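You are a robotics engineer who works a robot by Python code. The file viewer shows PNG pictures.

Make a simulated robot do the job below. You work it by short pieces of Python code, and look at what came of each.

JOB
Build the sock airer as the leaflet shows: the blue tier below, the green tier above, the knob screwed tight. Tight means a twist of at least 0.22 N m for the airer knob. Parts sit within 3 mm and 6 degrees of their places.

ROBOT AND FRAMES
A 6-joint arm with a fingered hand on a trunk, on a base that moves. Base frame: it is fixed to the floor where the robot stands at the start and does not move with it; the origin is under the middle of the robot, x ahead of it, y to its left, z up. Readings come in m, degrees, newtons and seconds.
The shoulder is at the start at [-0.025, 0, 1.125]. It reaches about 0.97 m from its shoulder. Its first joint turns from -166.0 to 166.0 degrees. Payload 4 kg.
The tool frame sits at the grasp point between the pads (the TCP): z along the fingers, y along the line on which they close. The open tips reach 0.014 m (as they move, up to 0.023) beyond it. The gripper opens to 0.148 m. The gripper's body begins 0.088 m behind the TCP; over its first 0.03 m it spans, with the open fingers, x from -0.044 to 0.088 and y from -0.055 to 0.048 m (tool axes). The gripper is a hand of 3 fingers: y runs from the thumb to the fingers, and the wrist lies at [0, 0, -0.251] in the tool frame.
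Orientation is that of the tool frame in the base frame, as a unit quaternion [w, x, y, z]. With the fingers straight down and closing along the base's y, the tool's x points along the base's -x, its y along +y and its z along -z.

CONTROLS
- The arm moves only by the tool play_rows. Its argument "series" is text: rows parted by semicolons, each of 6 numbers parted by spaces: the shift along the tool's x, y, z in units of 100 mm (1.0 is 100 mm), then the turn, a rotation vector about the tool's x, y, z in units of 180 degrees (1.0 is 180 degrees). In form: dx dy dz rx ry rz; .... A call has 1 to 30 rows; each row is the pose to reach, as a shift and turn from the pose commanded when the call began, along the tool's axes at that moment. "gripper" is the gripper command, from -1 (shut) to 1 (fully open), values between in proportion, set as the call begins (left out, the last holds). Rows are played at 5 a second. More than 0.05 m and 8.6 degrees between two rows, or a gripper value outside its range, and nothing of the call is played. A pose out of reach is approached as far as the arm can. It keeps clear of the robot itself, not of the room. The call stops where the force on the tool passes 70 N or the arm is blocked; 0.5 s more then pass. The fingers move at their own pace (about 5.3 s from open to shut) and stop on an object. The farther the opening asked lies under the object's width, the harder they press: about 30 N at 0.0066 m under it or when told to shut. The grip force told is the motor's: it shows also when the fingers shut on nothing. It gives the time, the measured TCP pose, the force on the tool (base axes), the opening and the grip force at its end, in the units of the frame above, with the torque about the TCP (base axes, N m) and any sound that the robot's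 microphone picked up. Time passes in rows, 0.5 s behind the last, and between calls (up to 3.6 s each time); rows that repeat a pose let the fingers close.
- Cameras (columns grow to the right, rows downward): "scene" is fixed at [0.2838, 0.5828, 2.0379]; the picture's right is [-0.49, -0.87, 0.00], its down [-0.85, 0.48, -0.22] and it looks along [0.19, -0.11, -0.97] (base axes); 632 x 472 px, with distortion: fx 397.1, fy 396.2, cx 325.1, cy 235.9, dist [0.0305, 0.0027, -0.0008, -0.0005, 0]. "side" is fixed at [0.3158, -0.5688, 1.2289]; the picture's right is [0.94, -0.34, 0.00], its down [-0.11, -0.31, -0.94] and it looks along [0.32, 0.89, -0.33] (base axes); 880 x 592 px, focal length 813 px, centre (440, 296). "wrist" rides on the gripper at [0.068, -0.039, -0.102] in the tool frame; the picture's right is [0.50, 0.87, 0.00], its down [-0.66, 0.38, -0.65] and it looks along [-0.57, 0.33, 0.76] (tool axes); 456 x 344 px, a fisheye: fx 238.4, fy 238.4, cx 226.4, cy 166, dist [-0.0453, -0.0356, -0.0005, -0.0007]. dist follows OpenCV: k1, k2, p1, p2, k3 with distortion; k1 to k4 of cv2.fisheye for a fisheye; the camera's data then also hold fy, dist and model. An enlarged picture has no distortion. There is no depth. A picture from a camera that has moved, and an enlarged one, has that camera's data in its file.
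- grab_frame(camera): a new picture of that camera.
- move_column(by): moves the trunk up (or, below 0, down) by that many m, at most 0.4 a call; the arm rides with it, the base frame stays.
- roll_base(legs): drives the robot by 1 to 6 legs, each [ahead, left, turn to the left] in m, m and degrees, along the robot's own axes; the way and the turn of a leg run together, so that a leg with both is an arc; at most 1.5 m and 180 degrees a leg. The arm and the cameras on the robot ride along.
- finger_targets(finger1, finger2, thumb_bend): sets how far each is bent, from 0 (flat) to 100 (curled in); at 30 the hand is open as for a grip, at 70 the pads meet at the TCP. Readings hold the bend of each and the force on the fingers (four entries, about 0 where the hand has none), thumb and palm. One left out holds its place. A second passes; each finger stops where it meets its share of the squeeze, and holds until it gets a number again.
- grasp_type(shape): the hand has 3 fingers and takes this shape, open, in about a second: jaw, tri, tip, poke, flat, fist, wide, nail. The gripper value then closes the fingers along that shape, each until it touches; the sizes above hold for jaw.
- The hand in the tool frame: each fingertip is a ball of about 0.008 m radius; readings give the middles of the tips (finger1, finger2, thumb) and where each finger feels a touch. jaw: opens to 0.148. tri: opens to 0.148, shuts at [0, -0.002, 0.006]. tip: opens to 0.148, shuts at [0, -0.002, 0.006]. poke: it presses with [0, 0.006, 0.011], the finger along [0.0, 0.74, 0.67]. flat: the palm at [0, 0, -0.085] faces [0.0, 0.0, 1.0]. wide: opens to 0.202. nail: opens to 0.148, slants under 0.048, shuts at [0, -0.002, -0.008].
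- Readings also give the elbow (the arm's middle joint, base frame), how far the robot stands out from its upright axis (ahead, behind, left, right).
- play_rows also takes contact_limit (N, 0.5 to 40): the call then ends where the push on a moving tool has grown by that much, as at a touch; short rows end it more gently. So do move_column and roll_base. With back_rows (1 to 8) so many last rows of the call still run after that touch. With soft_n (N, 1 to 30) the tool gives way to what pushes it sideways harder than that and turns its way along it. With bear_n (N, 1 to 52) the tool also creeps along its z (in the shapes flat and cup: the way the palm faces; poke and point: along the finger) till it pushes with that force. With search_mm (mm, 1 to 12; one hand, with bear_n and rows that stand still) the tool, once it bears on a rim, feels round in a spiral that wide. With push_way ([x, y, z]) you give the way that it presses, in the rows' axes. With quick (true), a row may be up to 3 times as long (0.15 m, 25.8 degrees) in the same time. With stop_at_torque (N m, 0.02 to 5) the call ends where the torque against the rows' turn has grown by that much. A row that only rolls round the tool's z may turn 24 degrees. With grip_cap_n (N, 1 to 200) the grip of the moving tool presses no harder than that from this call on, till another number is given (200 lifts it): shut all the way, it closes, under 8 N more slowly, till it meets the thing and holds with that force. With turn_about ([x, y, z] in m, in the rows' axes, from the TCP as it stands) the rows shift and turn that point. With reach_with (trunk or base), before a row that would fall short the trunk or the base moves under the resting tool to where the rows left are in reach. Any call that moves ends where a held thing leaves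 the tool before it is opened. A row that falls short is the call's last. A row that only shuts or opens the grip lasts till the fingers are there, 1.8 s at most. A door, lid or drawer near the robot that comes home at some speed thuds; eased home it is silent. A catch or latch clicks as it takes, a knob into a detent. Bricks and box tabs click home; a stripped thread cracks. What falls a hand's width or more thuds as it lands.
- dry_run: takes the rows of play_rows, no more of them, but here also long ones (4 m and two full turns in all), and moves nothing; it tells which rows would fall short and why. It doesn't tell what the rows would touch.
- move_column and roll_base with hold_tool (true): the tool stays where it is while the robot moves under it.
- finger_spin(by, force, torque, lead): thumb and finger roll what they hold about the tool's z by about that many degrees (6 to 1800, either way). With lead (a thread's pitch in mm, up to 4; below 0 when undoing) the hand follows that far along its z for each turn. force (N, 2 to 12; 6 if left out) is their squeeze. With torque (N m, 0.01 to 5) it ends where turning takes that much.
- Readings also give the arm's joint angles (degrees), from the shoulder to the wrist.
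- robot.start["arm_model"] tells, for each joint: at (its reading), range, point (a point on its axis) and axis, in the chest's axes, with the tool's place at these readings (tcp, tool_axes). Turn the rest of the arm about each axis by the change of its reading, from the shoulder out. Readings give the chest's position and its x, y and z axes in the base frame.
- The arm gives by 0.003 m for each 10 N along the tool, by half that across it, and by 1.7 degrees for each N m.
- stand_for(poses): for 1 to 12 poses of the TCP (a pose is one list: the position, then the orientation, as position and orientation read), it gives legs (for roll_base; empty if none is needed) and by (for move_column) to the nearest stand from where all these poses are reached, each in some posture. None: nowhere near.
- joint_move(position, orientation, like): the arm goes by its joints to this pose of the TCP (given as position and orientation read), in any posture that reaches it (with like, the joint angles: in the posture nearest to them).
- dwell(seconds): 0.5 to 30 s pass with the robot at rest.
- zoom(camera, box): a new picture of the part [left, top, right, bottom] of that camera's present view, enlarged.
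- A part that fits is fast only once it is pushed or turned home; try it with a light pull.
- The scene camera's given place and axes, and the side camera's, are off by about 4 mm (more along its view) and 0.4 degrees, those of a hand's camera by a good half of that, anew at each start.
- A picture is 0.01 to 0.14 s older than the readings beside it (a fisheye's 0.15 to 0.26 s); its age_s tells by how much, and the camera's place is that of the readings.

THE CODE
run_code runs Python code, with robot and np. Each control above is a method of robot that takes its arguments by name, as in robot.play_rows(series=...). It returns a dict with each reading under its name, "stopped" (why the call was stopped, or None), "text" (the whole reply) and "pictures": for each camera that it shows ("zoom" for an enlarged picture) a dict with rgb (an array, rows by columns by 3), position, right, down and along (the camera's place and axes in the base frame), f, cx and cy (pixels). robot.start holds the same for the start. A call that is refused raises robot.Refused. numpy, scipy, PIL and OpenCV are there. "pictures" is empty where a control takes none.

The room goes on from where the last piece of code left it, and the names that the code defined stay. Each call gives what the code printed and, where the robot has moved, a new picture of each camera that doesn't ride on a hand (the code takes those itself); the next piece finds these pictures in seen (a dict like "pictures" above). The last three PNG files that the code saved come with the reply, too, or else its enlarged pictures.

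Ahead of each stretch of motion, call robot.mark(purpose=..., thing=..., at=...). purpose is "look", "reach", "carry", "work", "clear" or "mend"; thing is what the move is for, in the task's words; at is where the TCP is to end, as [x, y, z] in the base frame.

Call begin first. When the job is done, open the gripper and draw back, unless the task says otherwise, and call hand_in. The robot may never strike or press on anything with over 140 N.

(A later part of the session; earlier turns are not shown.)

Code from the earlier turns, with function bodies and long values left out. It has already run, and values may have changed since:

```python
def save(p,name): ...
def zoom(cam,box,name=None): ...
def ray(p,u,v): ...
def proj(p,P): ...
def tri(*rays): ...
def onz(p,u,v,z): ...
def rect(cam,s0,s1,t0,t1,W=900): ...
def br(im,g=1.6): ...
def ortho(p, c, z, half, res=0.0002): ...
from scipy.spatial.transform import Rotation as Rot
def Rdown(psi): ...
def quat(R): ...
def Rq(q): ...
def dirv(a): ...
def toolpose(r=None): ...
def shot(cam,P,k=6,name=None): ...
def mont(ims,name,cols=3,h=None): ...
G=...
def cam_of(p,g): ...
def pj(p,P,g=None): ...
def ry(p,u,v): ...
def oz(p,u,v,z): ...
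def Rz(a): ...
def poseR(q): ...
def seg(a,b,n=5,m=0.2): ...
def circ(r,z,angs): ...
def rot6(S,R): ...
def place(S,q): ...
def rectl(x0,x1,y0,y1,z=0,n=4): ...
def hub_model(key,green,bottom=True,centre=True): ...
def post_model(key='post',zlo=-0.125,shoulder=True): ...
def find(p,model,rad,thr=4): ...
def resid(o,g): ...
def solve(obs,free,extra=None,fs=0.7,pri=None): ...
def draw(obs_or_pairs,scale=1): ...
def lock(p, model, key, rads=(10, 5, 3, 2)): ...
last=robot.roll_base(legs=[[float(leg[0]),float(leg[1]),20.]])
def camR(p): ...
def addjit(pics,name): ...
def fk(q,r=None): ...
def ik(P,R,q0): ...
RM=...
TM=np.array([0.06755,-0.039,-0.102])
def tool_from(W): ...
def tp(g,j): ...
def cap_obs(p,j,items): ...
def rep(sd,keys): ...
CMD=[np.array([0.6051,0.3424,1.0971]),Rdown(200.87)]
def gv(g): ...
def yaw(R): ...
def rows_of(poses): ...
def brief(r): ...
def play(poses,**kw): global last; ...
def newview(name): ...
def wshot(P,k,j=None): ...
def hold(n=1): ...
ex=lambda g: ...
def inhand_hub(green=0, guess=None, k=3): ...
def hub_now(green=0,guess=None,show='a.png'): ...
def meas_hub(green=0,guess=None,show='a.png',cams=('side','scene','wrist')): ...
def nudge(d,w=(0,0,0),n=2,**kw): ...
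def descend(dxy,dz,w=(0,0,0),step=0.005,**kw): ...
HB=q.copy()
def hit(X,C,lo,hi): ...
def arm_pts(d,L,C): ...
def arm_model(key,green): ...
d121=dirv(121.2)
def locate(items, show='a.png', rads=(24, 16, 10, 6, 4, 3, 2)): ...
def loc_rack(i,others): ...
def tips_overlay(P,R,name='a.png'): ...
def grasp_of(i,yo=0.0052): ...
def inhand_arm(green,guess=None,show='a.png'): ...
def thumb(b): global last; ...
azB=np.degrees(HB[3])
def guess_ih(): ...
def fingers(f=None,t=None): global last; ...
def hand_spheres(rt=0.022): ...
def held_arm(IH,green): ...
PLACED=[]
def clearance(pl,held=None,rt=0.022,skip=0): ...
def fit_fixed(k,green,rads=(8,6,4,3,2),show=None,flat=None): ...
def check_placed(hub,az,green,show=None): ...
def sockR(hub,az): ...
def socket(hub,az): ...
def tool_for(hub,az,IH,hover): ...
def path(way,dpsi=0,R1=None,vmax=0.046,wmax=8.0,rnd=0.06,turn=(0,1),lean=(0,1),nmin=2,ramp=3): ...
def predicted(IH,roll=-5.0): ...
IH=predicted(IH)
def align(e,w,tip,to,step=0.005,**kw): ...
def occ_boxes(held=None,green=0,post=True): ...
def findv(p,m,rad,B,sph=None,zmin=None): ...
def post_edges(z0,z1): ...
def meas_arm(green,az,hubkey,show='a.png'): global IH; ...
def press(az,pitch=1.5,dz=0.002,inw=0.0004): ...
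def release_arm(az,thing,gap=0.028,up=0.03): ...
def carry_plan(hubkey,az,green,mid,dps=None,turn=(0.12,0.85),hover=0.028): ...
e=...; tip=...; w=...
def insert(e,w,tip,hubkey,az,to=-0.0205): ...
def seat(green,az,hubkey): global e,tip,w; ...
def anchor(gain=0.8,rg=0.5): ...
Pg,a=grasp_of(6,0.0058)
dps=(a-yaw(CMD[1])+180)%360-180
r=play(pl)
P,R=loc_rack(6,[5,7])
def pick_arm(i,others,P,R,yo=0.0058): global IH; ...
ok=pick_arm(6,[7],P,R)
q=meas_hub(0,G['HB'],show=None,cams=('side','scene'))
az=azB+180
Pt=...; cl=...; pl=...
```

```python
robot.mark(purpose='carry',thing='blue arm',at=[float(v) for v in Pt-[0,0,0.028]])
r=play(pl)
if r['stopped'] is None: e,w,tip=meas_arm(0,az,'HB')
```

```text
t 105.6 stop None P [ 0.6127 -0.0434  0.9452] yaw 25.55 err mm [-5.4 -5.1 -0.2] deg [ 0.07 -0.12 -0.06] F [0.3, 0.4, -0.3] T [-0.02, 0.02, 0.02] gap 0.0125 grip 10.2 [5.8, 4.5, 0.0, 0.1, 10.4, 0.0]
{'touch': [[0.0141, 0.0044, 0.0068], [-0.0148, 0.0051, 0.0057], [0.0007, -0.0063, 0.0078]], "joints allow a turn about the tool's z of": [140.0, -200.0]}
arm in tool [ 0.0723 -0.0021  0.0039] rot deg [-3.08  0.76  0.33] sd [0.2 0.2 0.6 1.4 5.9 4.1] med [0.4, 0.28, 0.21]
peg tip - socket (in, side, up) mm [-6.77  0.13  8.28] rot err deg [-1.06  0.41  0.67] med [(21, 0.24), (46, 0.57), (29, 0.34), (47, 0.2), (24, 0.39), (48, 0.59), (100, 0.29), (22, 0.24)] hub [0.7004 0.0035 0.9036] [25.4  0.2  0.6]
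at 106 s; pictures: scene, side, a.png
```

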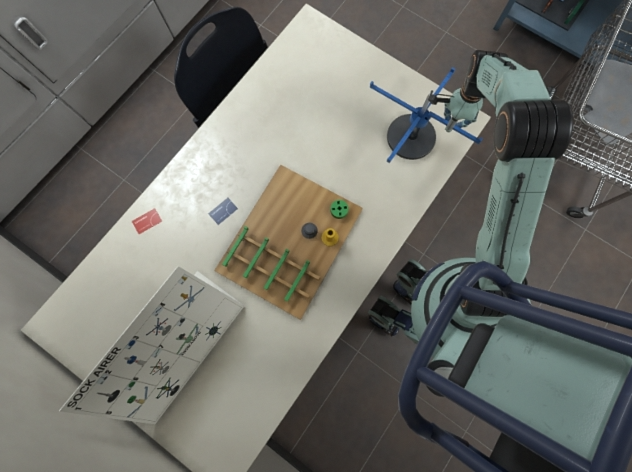

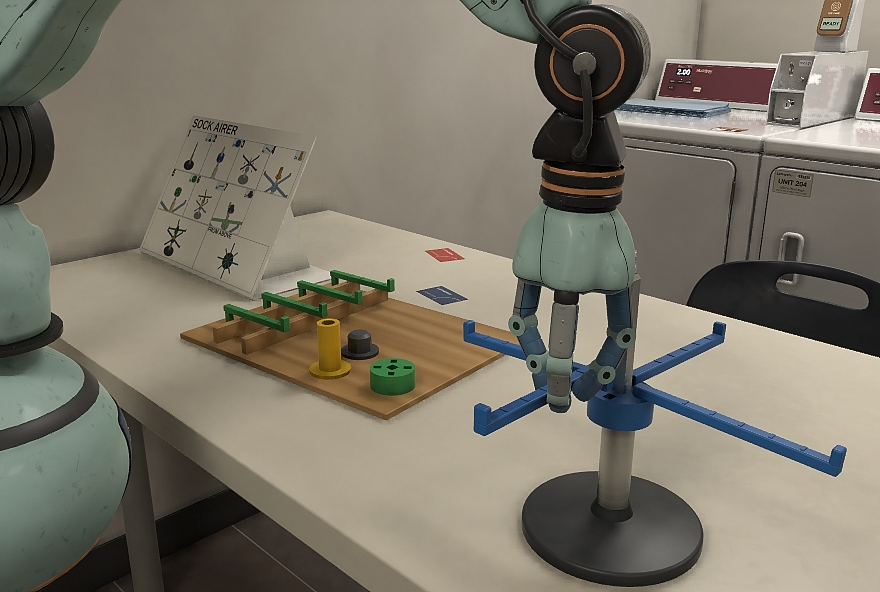

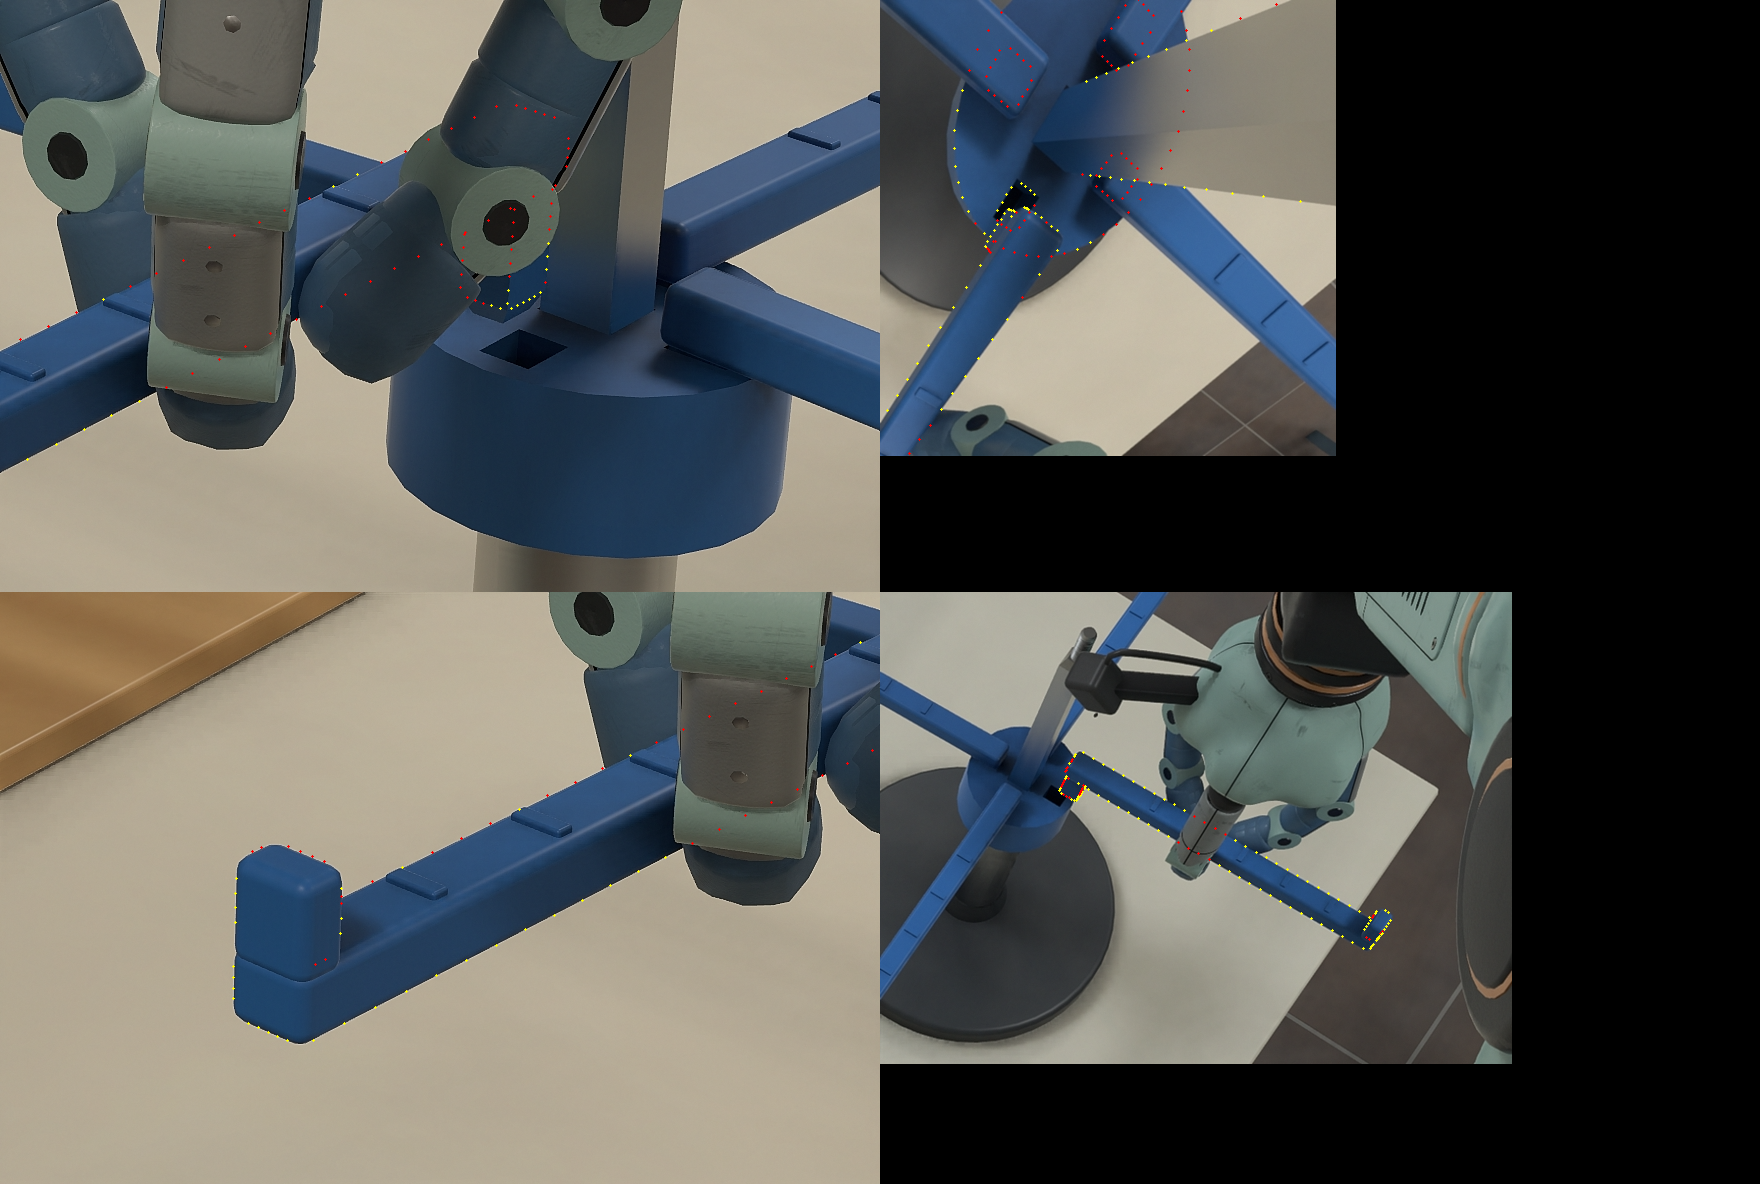

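```python
anchor()
seat(0,az,'HB')
```

```text
anchor [-5.1 -2.2  0.4] [ 0.11  0.05 -0.03]
t 106.5 stop None P [ 0.6201 -0.0387  0.9392] yaw 24.96 err mm [ 0.2 -1.4 -0.7] deg [-0.18 -0.23  0.04] F [0.8, 1.0, -0.7] T [-0.02, 0.01, 0.01] gap 0.0125 grip 10.5 [5.9, 4.4, 0.0, 0.0, 10.4, 0.0]
{'touch': [[0.015, 0.0051, 0.0073], [-0.0151, 0.0051, 0.0067], [0.0002, -0.0064, 0.0081]], "joints allow a turn about the tool's z of": [140.0, -200.0]}
arm in tool [ 0.0722 -0.0022  0.0037] rot deg [-2.98  0.68  0.32] sd [0.1 0.1 0.6 1.2 5.5 3.7] med [0.26, 0.58, 0.23]
peg tip - socket (in, side, up) mm [1.62 0.09 3.04] rot err deg [ 0.45 -0.16  0.04] med [(14, 0.64), (50, 0.52), (29, 0.34), (46, 0.25), (23, 0.45), (48, 0.62), (112, 0.51), (25, 0.15)] hub [0.7004 0.0035 0.9036] [25.4  0.1  0.6]
at 106 s; pictures: scene, side, a.png
```

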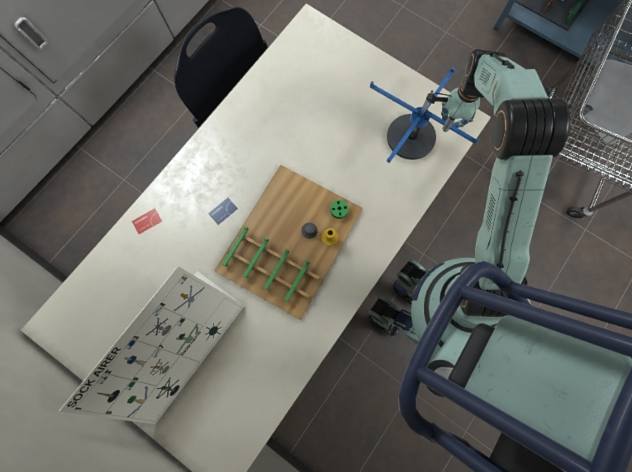

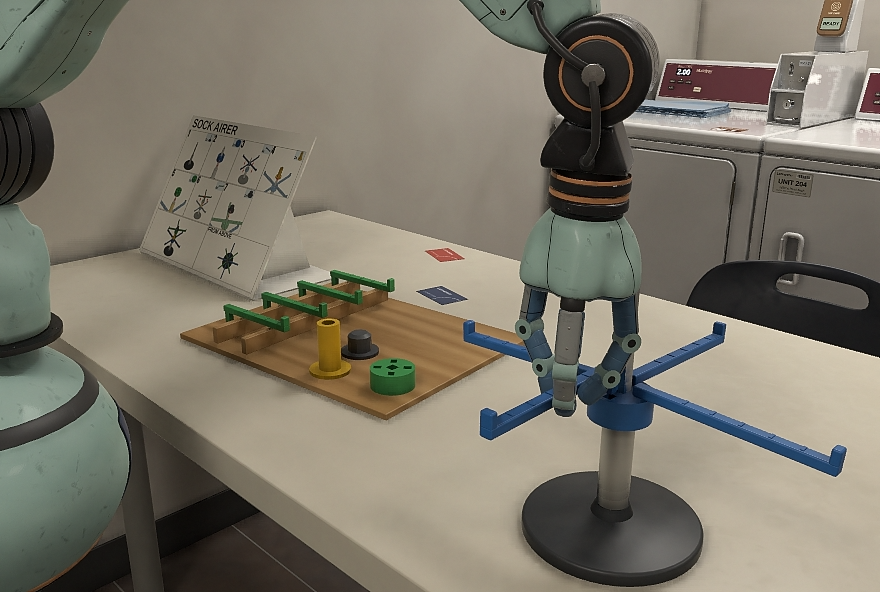

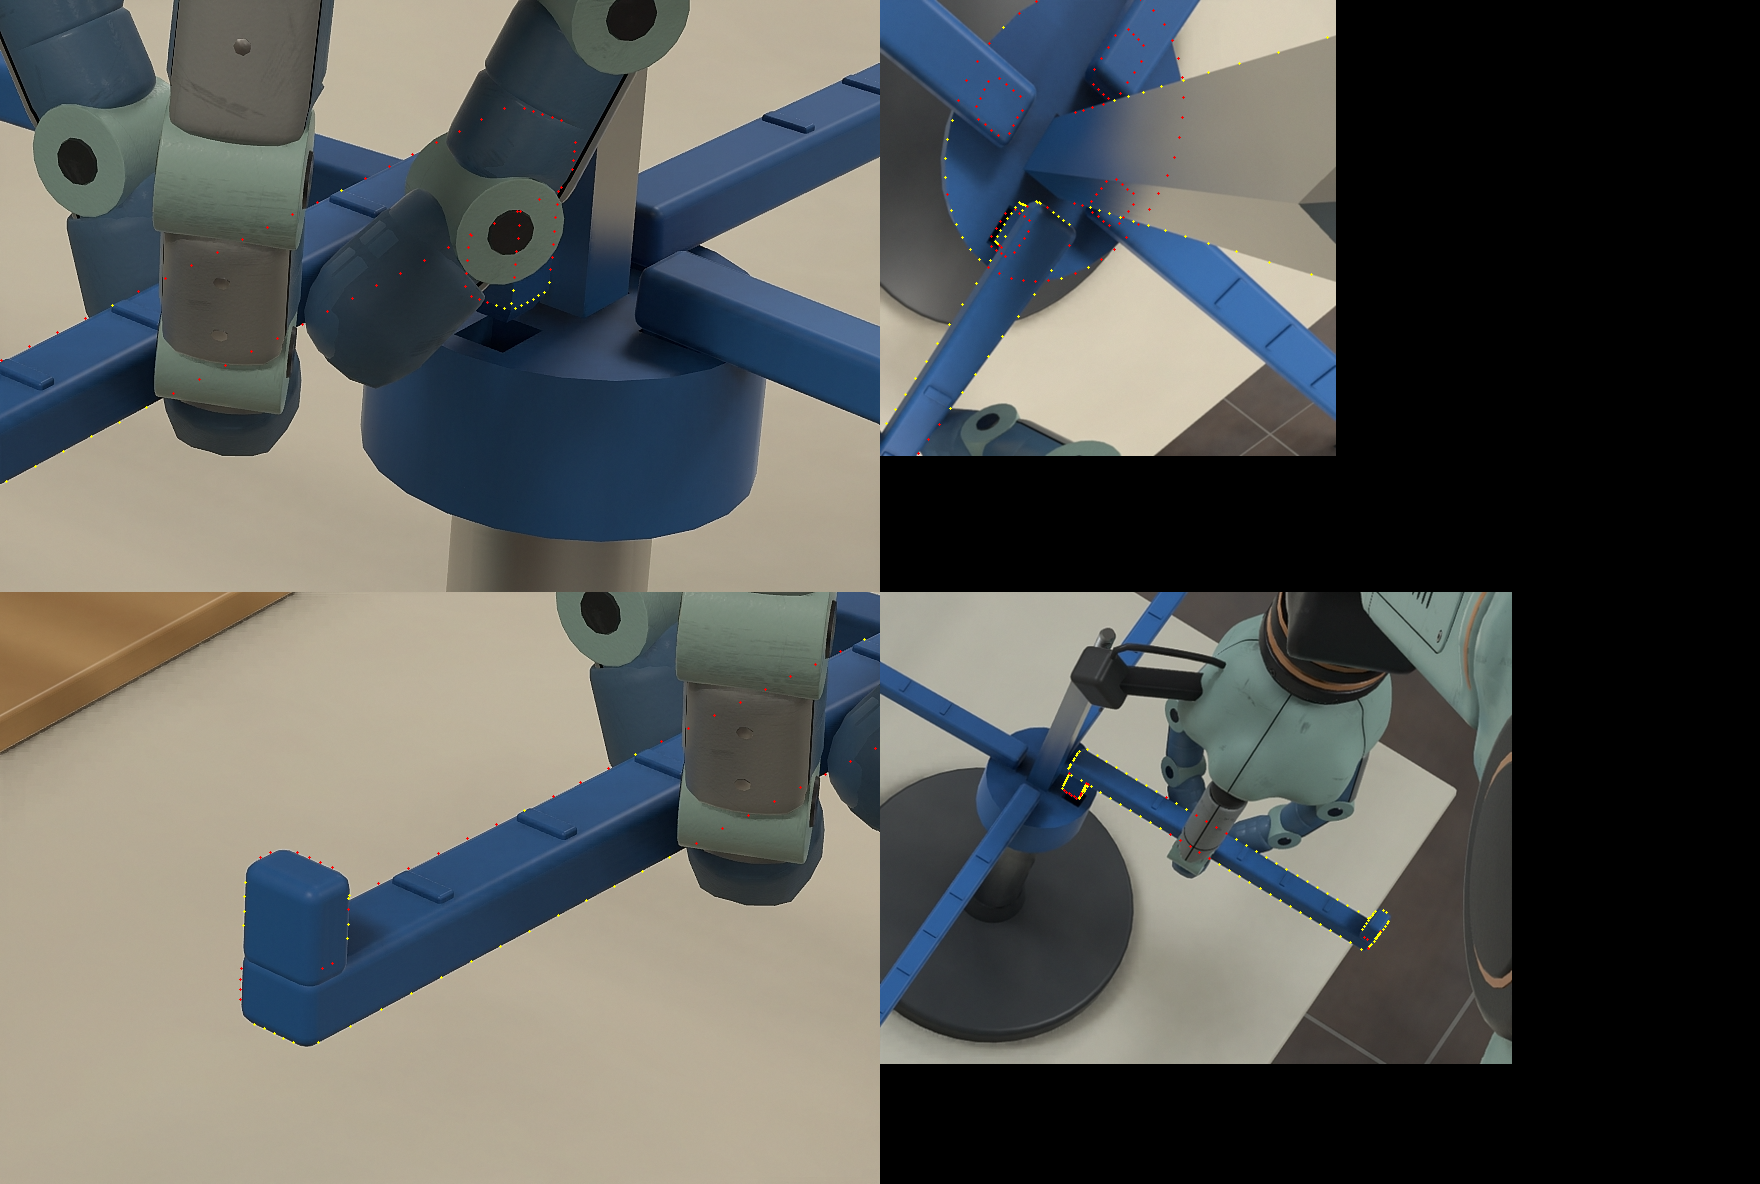

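```python
r=align(e*[.85,.85,1],w*0,tip,-0.004,step=0.0025,contact_limit=4)
e,w,tip=meas_arm(0,az,'HB')
if r['stopped'] is None and e[2]<-0.002 and np.linalg.norm(w)<0.03:
    r=insert(e*[0,0,1],w,tip,'HB',az,-0.021)
    e,w,tip=meas_arm(0,az,'HB','b.png')
```

```text
t 107.6 stop None P [ 0.6193 -0.0396  0.934 ] yaw 24.96 err mm [ 0.6 -1.7  1.1] deg [-0.15 -0.35  0.04] F [-0.8, -0.4, 0.3] T [-0.02, -0.04, -0.02] gap 0.0124 grip 10.6 [6.2, 4.6, 0.1, 0.0, 10.8, 0.0]
{'touch': [[0.015, 0.005, 0.0067], [-0.0148, 0.0052, 0.0061], [0.0005, -0.0071, 0.0075]], "joints allow a turn about the tool's z of": [140.0, -200.0]}
arm in tool [ 0.072  -0.0019  0.0031] rot deg [-3.39  0.02  0.12] sd [0.1 0.1 0.6 1.2 4.4 3.8] med [0.15, 0.23, 0.19]
peg tip - socket (in, side, up) mm [ 0.88  0.17 -2.63] rot err deg [-0.31 -1.04 -0.03] med [(14, 0.5), (40, 0.47), (27, 0.29), (46, 0.24), (16, 0.94), (47, 0.81), (95, 0.3), (24, 0.15)] hub [0.7005 0.0035 0.9036] [25.4  0.1  0.6]
t: 109.8
position: [0.6186, -0.039, 0.9149]
orientation: [-0.029, 0.976, 0.214, -0.018]
ft_force: [-3.0, -1.4, 0.1]
wrist_torque: [0.01, -0.03, 0.03]
finger_gap: 0.0113
gripper_force: 11.5
shape: fingers
bend: [66.0, 64.0, 70.0]
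finger forces: [6.7, 4.4, 0.0, 0.1, 11.3, 0.0]
fingertips: [[0.0131, 0.0105, 0.0049], [-0.0165, 0.0107, 0.0056], [0.0001, -0.0132, 0.0083]]
touch: [[0.0125, 0.0047, 0.0056
t 109.8 stop stopped in row 7: the force on the tool changed by as much as was asked; the commanded pose now lies on the row's line, as far along as the tool got P [ 0.6186 -0.039   0.9149] yaw 24.78 err mm [0. 0. 0.] deg [ 0.06 -0.55 -0.16] F [-3.0, -1.4, 0.1] T [0.01, -0.03, 0.03] gap 0.0113 grip 11.5 [6.7, 4.4, 0.0, 0.1, 11.3, 0.0]
{'touch': [[0.0125, 0.0047, 0.0056], [-0.0167, 0.0046, 0.0056], [0.0002, -0.0068, 0.0083]], "joints allow a turn about the tool's z of": [140.0, -200.0], 'stopped in row 7': "the force on the tool changed by as much as was asked; the commanded pose now lies on the row's line, as far along as the tool got"}
arm in tool [0.0695 0.0023 0.0029] rot deg [-3.22 -0.49 -3.3 ] sd [0.2 0.3 1.1 2.1 7.1 7.4] med [0.18, 0.24, 0.35]
peg tip - socket (in, side, up) mm [ -2.23  -3.16 -15.68] rot err deg [-1.29 -1.96 -2.85] med [(18, 0.49), (21, 0.38), (20, 0.15), (16, 0.17), (2, 0.31), (8, 0.45), (43, 0.56), (19, 0.07)] hub [0.7004 0.0036 0.9034] [25.2  0.2  0.4]
at 110 s; pictures: scene, side, a.png, b.png
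```

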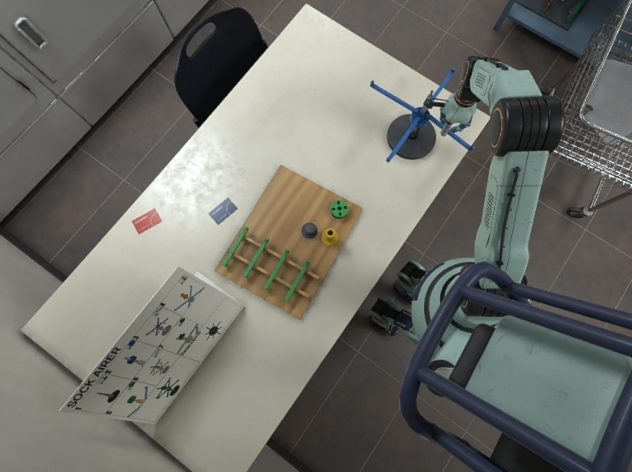

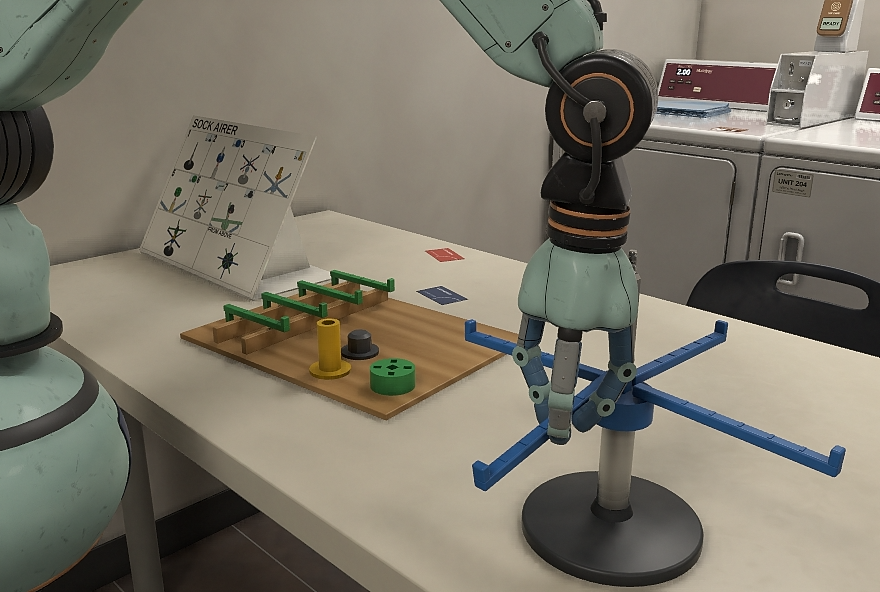

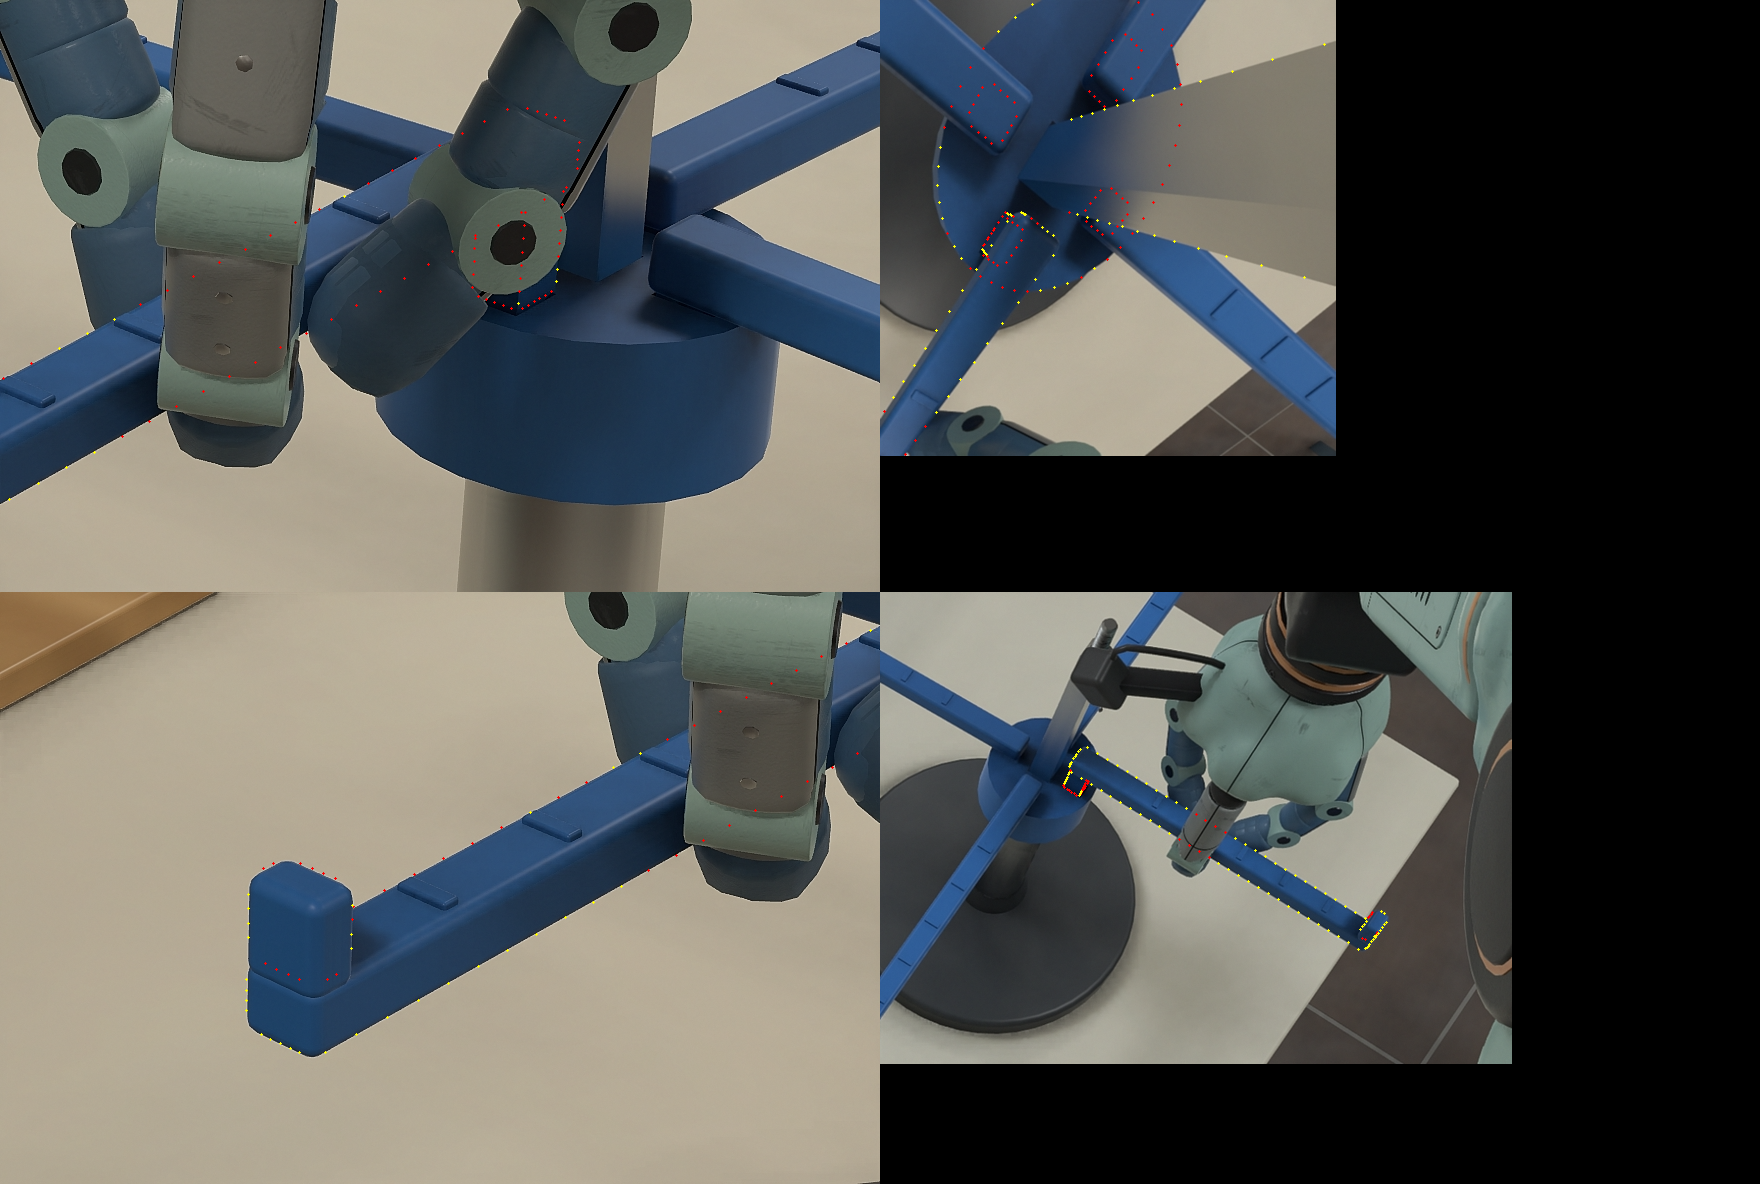

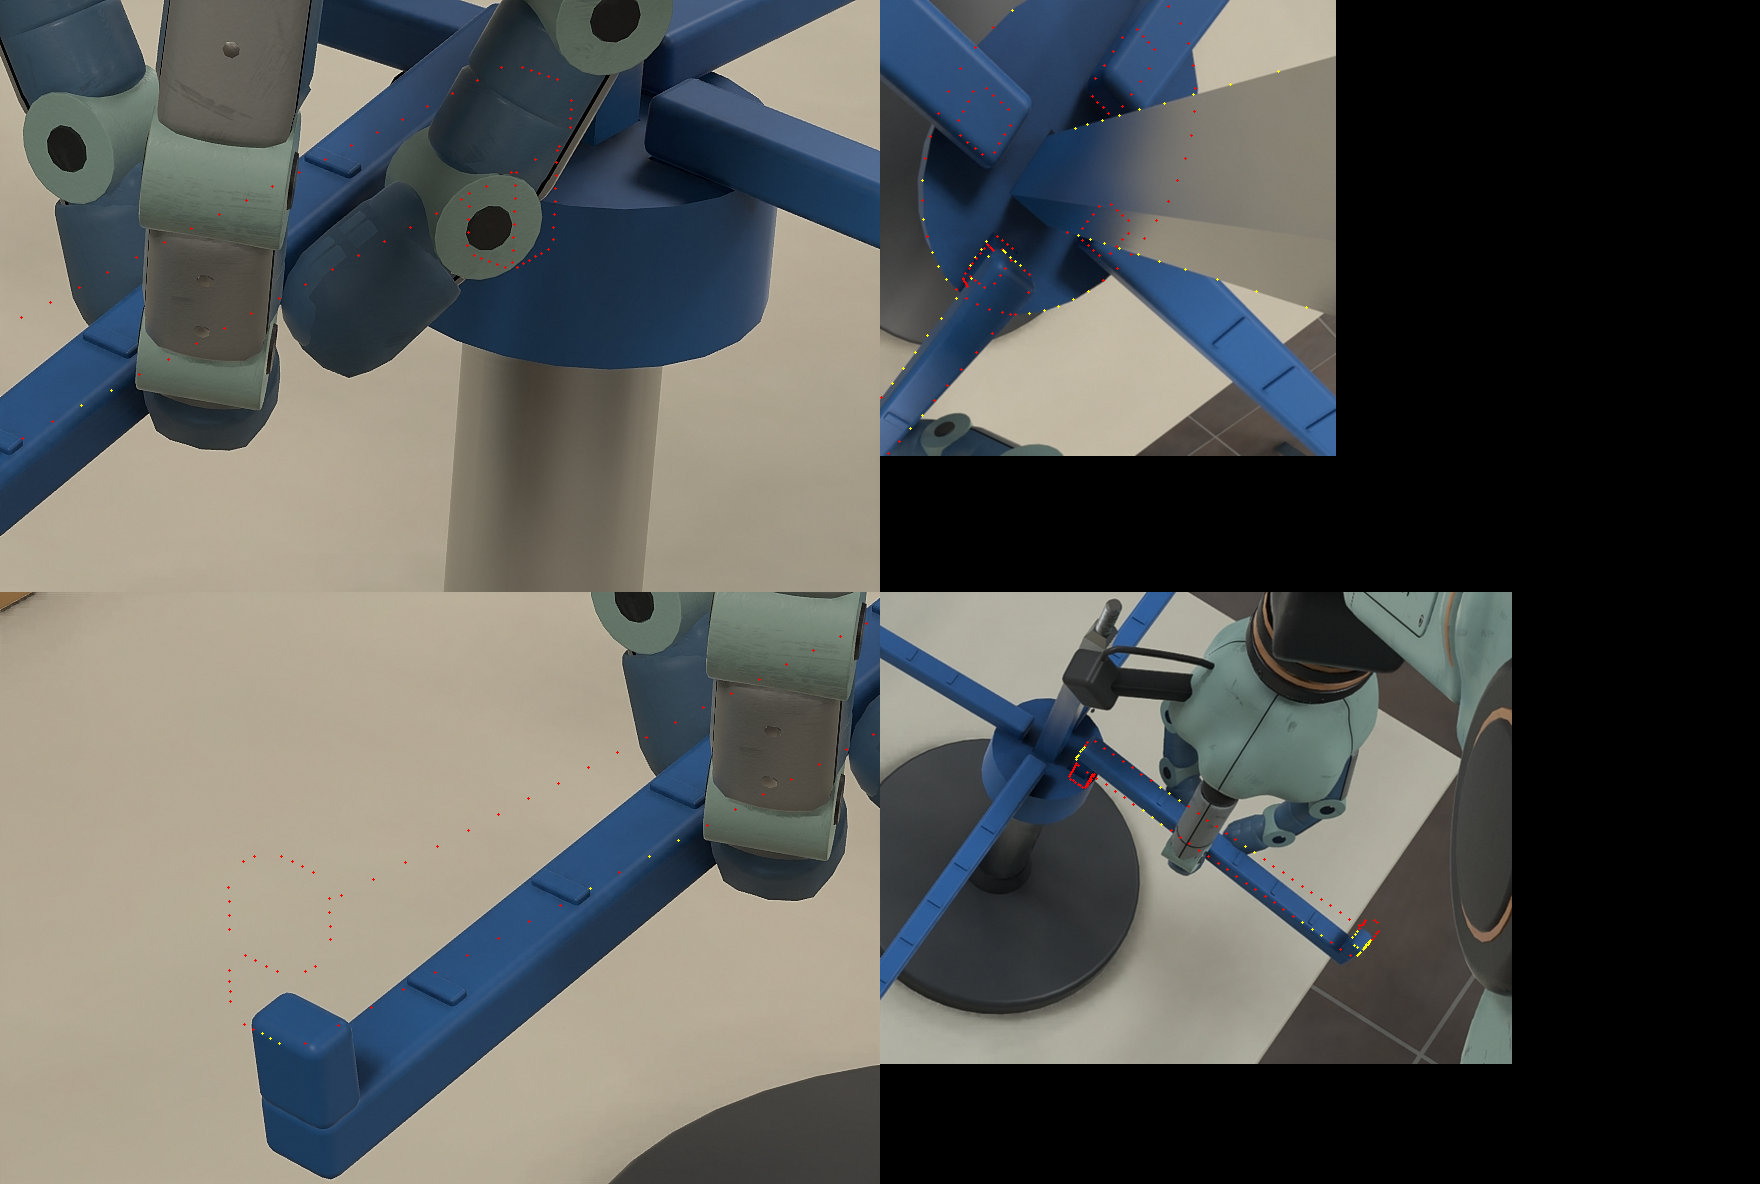

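```python
D=np.diag([1,-1,-1.])
pit=-12
IH=(np.array([0.068,-0.001,0.003+0.07*np.sin(np.radians(pit))]),D@Rot.from_rotvec(np.radians([-3,pit,0])).as_matrix())
e,w,tip=meas_arm(0,az,'HB','b.png');print(tp(G,'jt'),CMD)
```

```text
arm in tool [ 0.0676 -0.0022 -0.0109] rot deg [ -3.71 -11.72  -0.07] sd [0.1 0.2 0.5 1.  4.9 3.2] med [0.25, 0.18, 0.26]
peg tip - socket (in, side, up) mm [ 1.2  -0.34 -6.66] rot err deg [ -0.15 -11.28  -0.39] med [(15, 0.33), (31, 0.37), (37, 0.24), (48, 0.31), (16, 0.3), (48, 0.74), (92, 0.28), (19, 0.19)] hub [0.7004 0.0037 0.9034] [25.1  0.2  0.4]
(array([ 0.618 , -0.0371,  0.9156]), array([[ 0.906 ,  0.4207, -0.0472],
       [ 0.4228, -0.9046,  0.0534],
       [-0.0202, -0.0683, -0.9975]])) [array([ 0.6186, -0.039 ,  0.9149]), array([[ 0.9063,  0.4188, -0.0573],
       [ 0.4215, -0.9056,  0.0477],
       [-0.0319, -0.0674, -0.9972]])]
at 110 s; pictures: b.png
```

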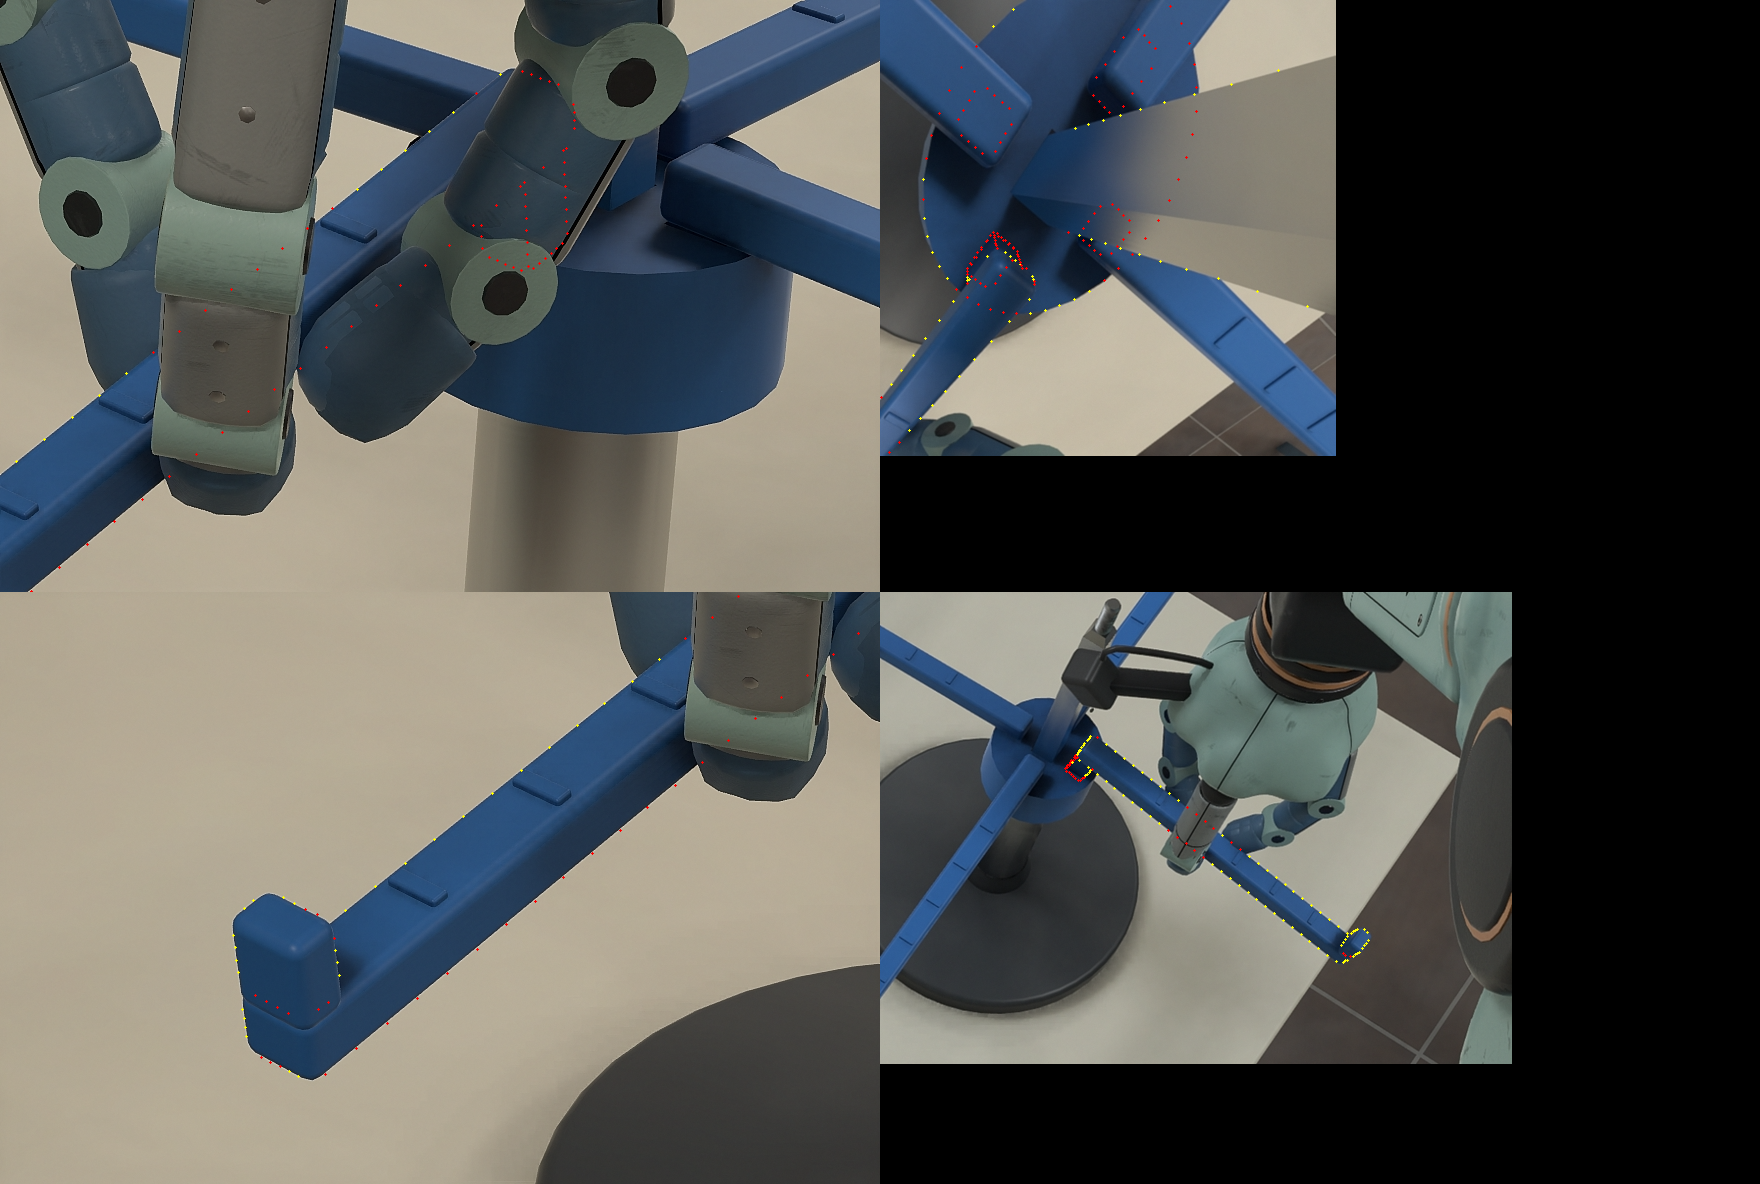

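```python
def cam_clear(P,R):
    lens=TM+G['wrist'][:3]*[0,0,1];al=RM[:,2];pts=[]
    for s in np.linspace(-0.002,0.028,7):
        for a in np.linspace(-.011,.011,5):
            for b in np.linspace(-.011,.011,5): pts.append(lens-al*s+RM[:,0]*a+RM[:,1]*b)
    for r_ in np.linspace(.04,.085,10):
        for a in(-.007,.007):
            for z in(-.108,-.12): pts.append(dirv(-30)*r_+RM[:,0]*a+[0,0,z])
    X=np.array(pts)@R.T+P;L=(X-G['post'][:3])@Rz(G['post'][3])
    sq=np.linalg.norm(np.maximum(np.c_[np.abs(L[:,:2])-.006,L[:,2]-.003],0),axis=1)
    st=np.hypot(np.maximum(np.linalg.norm(L[:,:2],axis=1)-.004,0),np.maximum(L[:,2]-.025,0))
    return np.minimum(sq,st).min()
print(cam_clear(*tp(G,'jt')))
for hv in(0.0133,0.006,0):
    Pt,Rt=tool_for(G['HB'],az,(IH[0]+[0.002,0,0],IH[1]),hv);print(Pt,cam_clear(Pt,Rt),Rt.T@(G['post'][:3]+[0,0,.015]-Pt))
zoom('scene',[418,88,462,121],'a.png')
```

```text
0.01850827054642226
[ 0.6202 -0.0361  0.9306] 0.012312582991276248 [ 0.0676 -0.0084 -0.1097]
[ 0.6202 -0.0361  0.9233] 0.012312582991276248 [ 0.0661 -0.0089 -0.1168]
[ 0.6202 -0.0361  0.9173] 0.010156357446403853 [ 0.0648 -0.0093 -0.1226]
at 110 s; pictures: a.png
```

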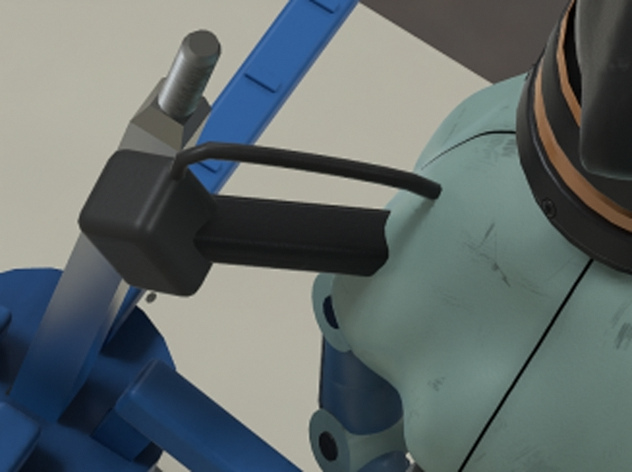

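```python
anchor(1,0.8)
robot.mark(purpose='mend',thing='blue arm',at=[0.620,-0.036,0.917])
P0,R0=CMD;Pt=tp(G,'jt')[0];wv=dirv(az+270)*np.radians(10);rows=[]
for f in np.linspace(1/6,1,6):
    dR=Rot.from_rotvec(wv*f).as_matrix()
    rows.append((P0+(dR@(Pt-tip)+tip-Pt)+0.0032*dirv(az)*min(1,1.5*f),dR@R0))
r=play(rows)
IH=(IH[0]+[0.002,0,0.001],IH[1])
e,w,tip=meas_arm(0,az,'HB','b.png');print(last['fingertips'])
```

```text
anchor [-0.6  1.9  0.7] [ 0.33 -0.59  0.08]
t 111.3 stop None P [ 0.6211 -0.0381  0.9282] yaw 24.64 err mm [ 2.  -1.5  0.1] deg [-0.33 -0.01 -0.31] F [-0.2, -0.5, -1.3] T [0.06, 0.0, 0.01] gap 0.0117 grip 11.4 [6.3, 4.8, 0.0, 0.0, 11.1, 0.1]
{'touch': [[0.0143, 0.0047, 0.0056], [-0.0149, 0.0054, 0.0064], [0.0, -0.0075, 0.0079]], "joints allow a turn about the tool's z of": [130.0, -210.0]}
arm in tool [ 0.0706 -0.0032 -0.0098] rot deg [ -6.07 -10.01   0.15] sd [0.1 0.2 0.7 1.3 7.  4.1] med [0.23, 0.14, 0.6]
peg tip - socket (in, side, up) mm [  0.19  -0.03 -11.21] rot err deg [ 0.29  1.01 -0.28] med [(19, 0.43), (30, 0.6), (33, 0.27), (49, 0.32), (14, 0.7), (48, 0.79), (84, 0.4), (25, 0.28)] hub [0.7006 0.0037 0.9037] [24.9 -0.1  1.3]
[[0.014, 0.0097, 0.0064], [-0.0157, 0.0103, 0.0058], [0.0001, -0.0132, 0.0083]]
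at 111 s; pictures: scene, side, b.png
```

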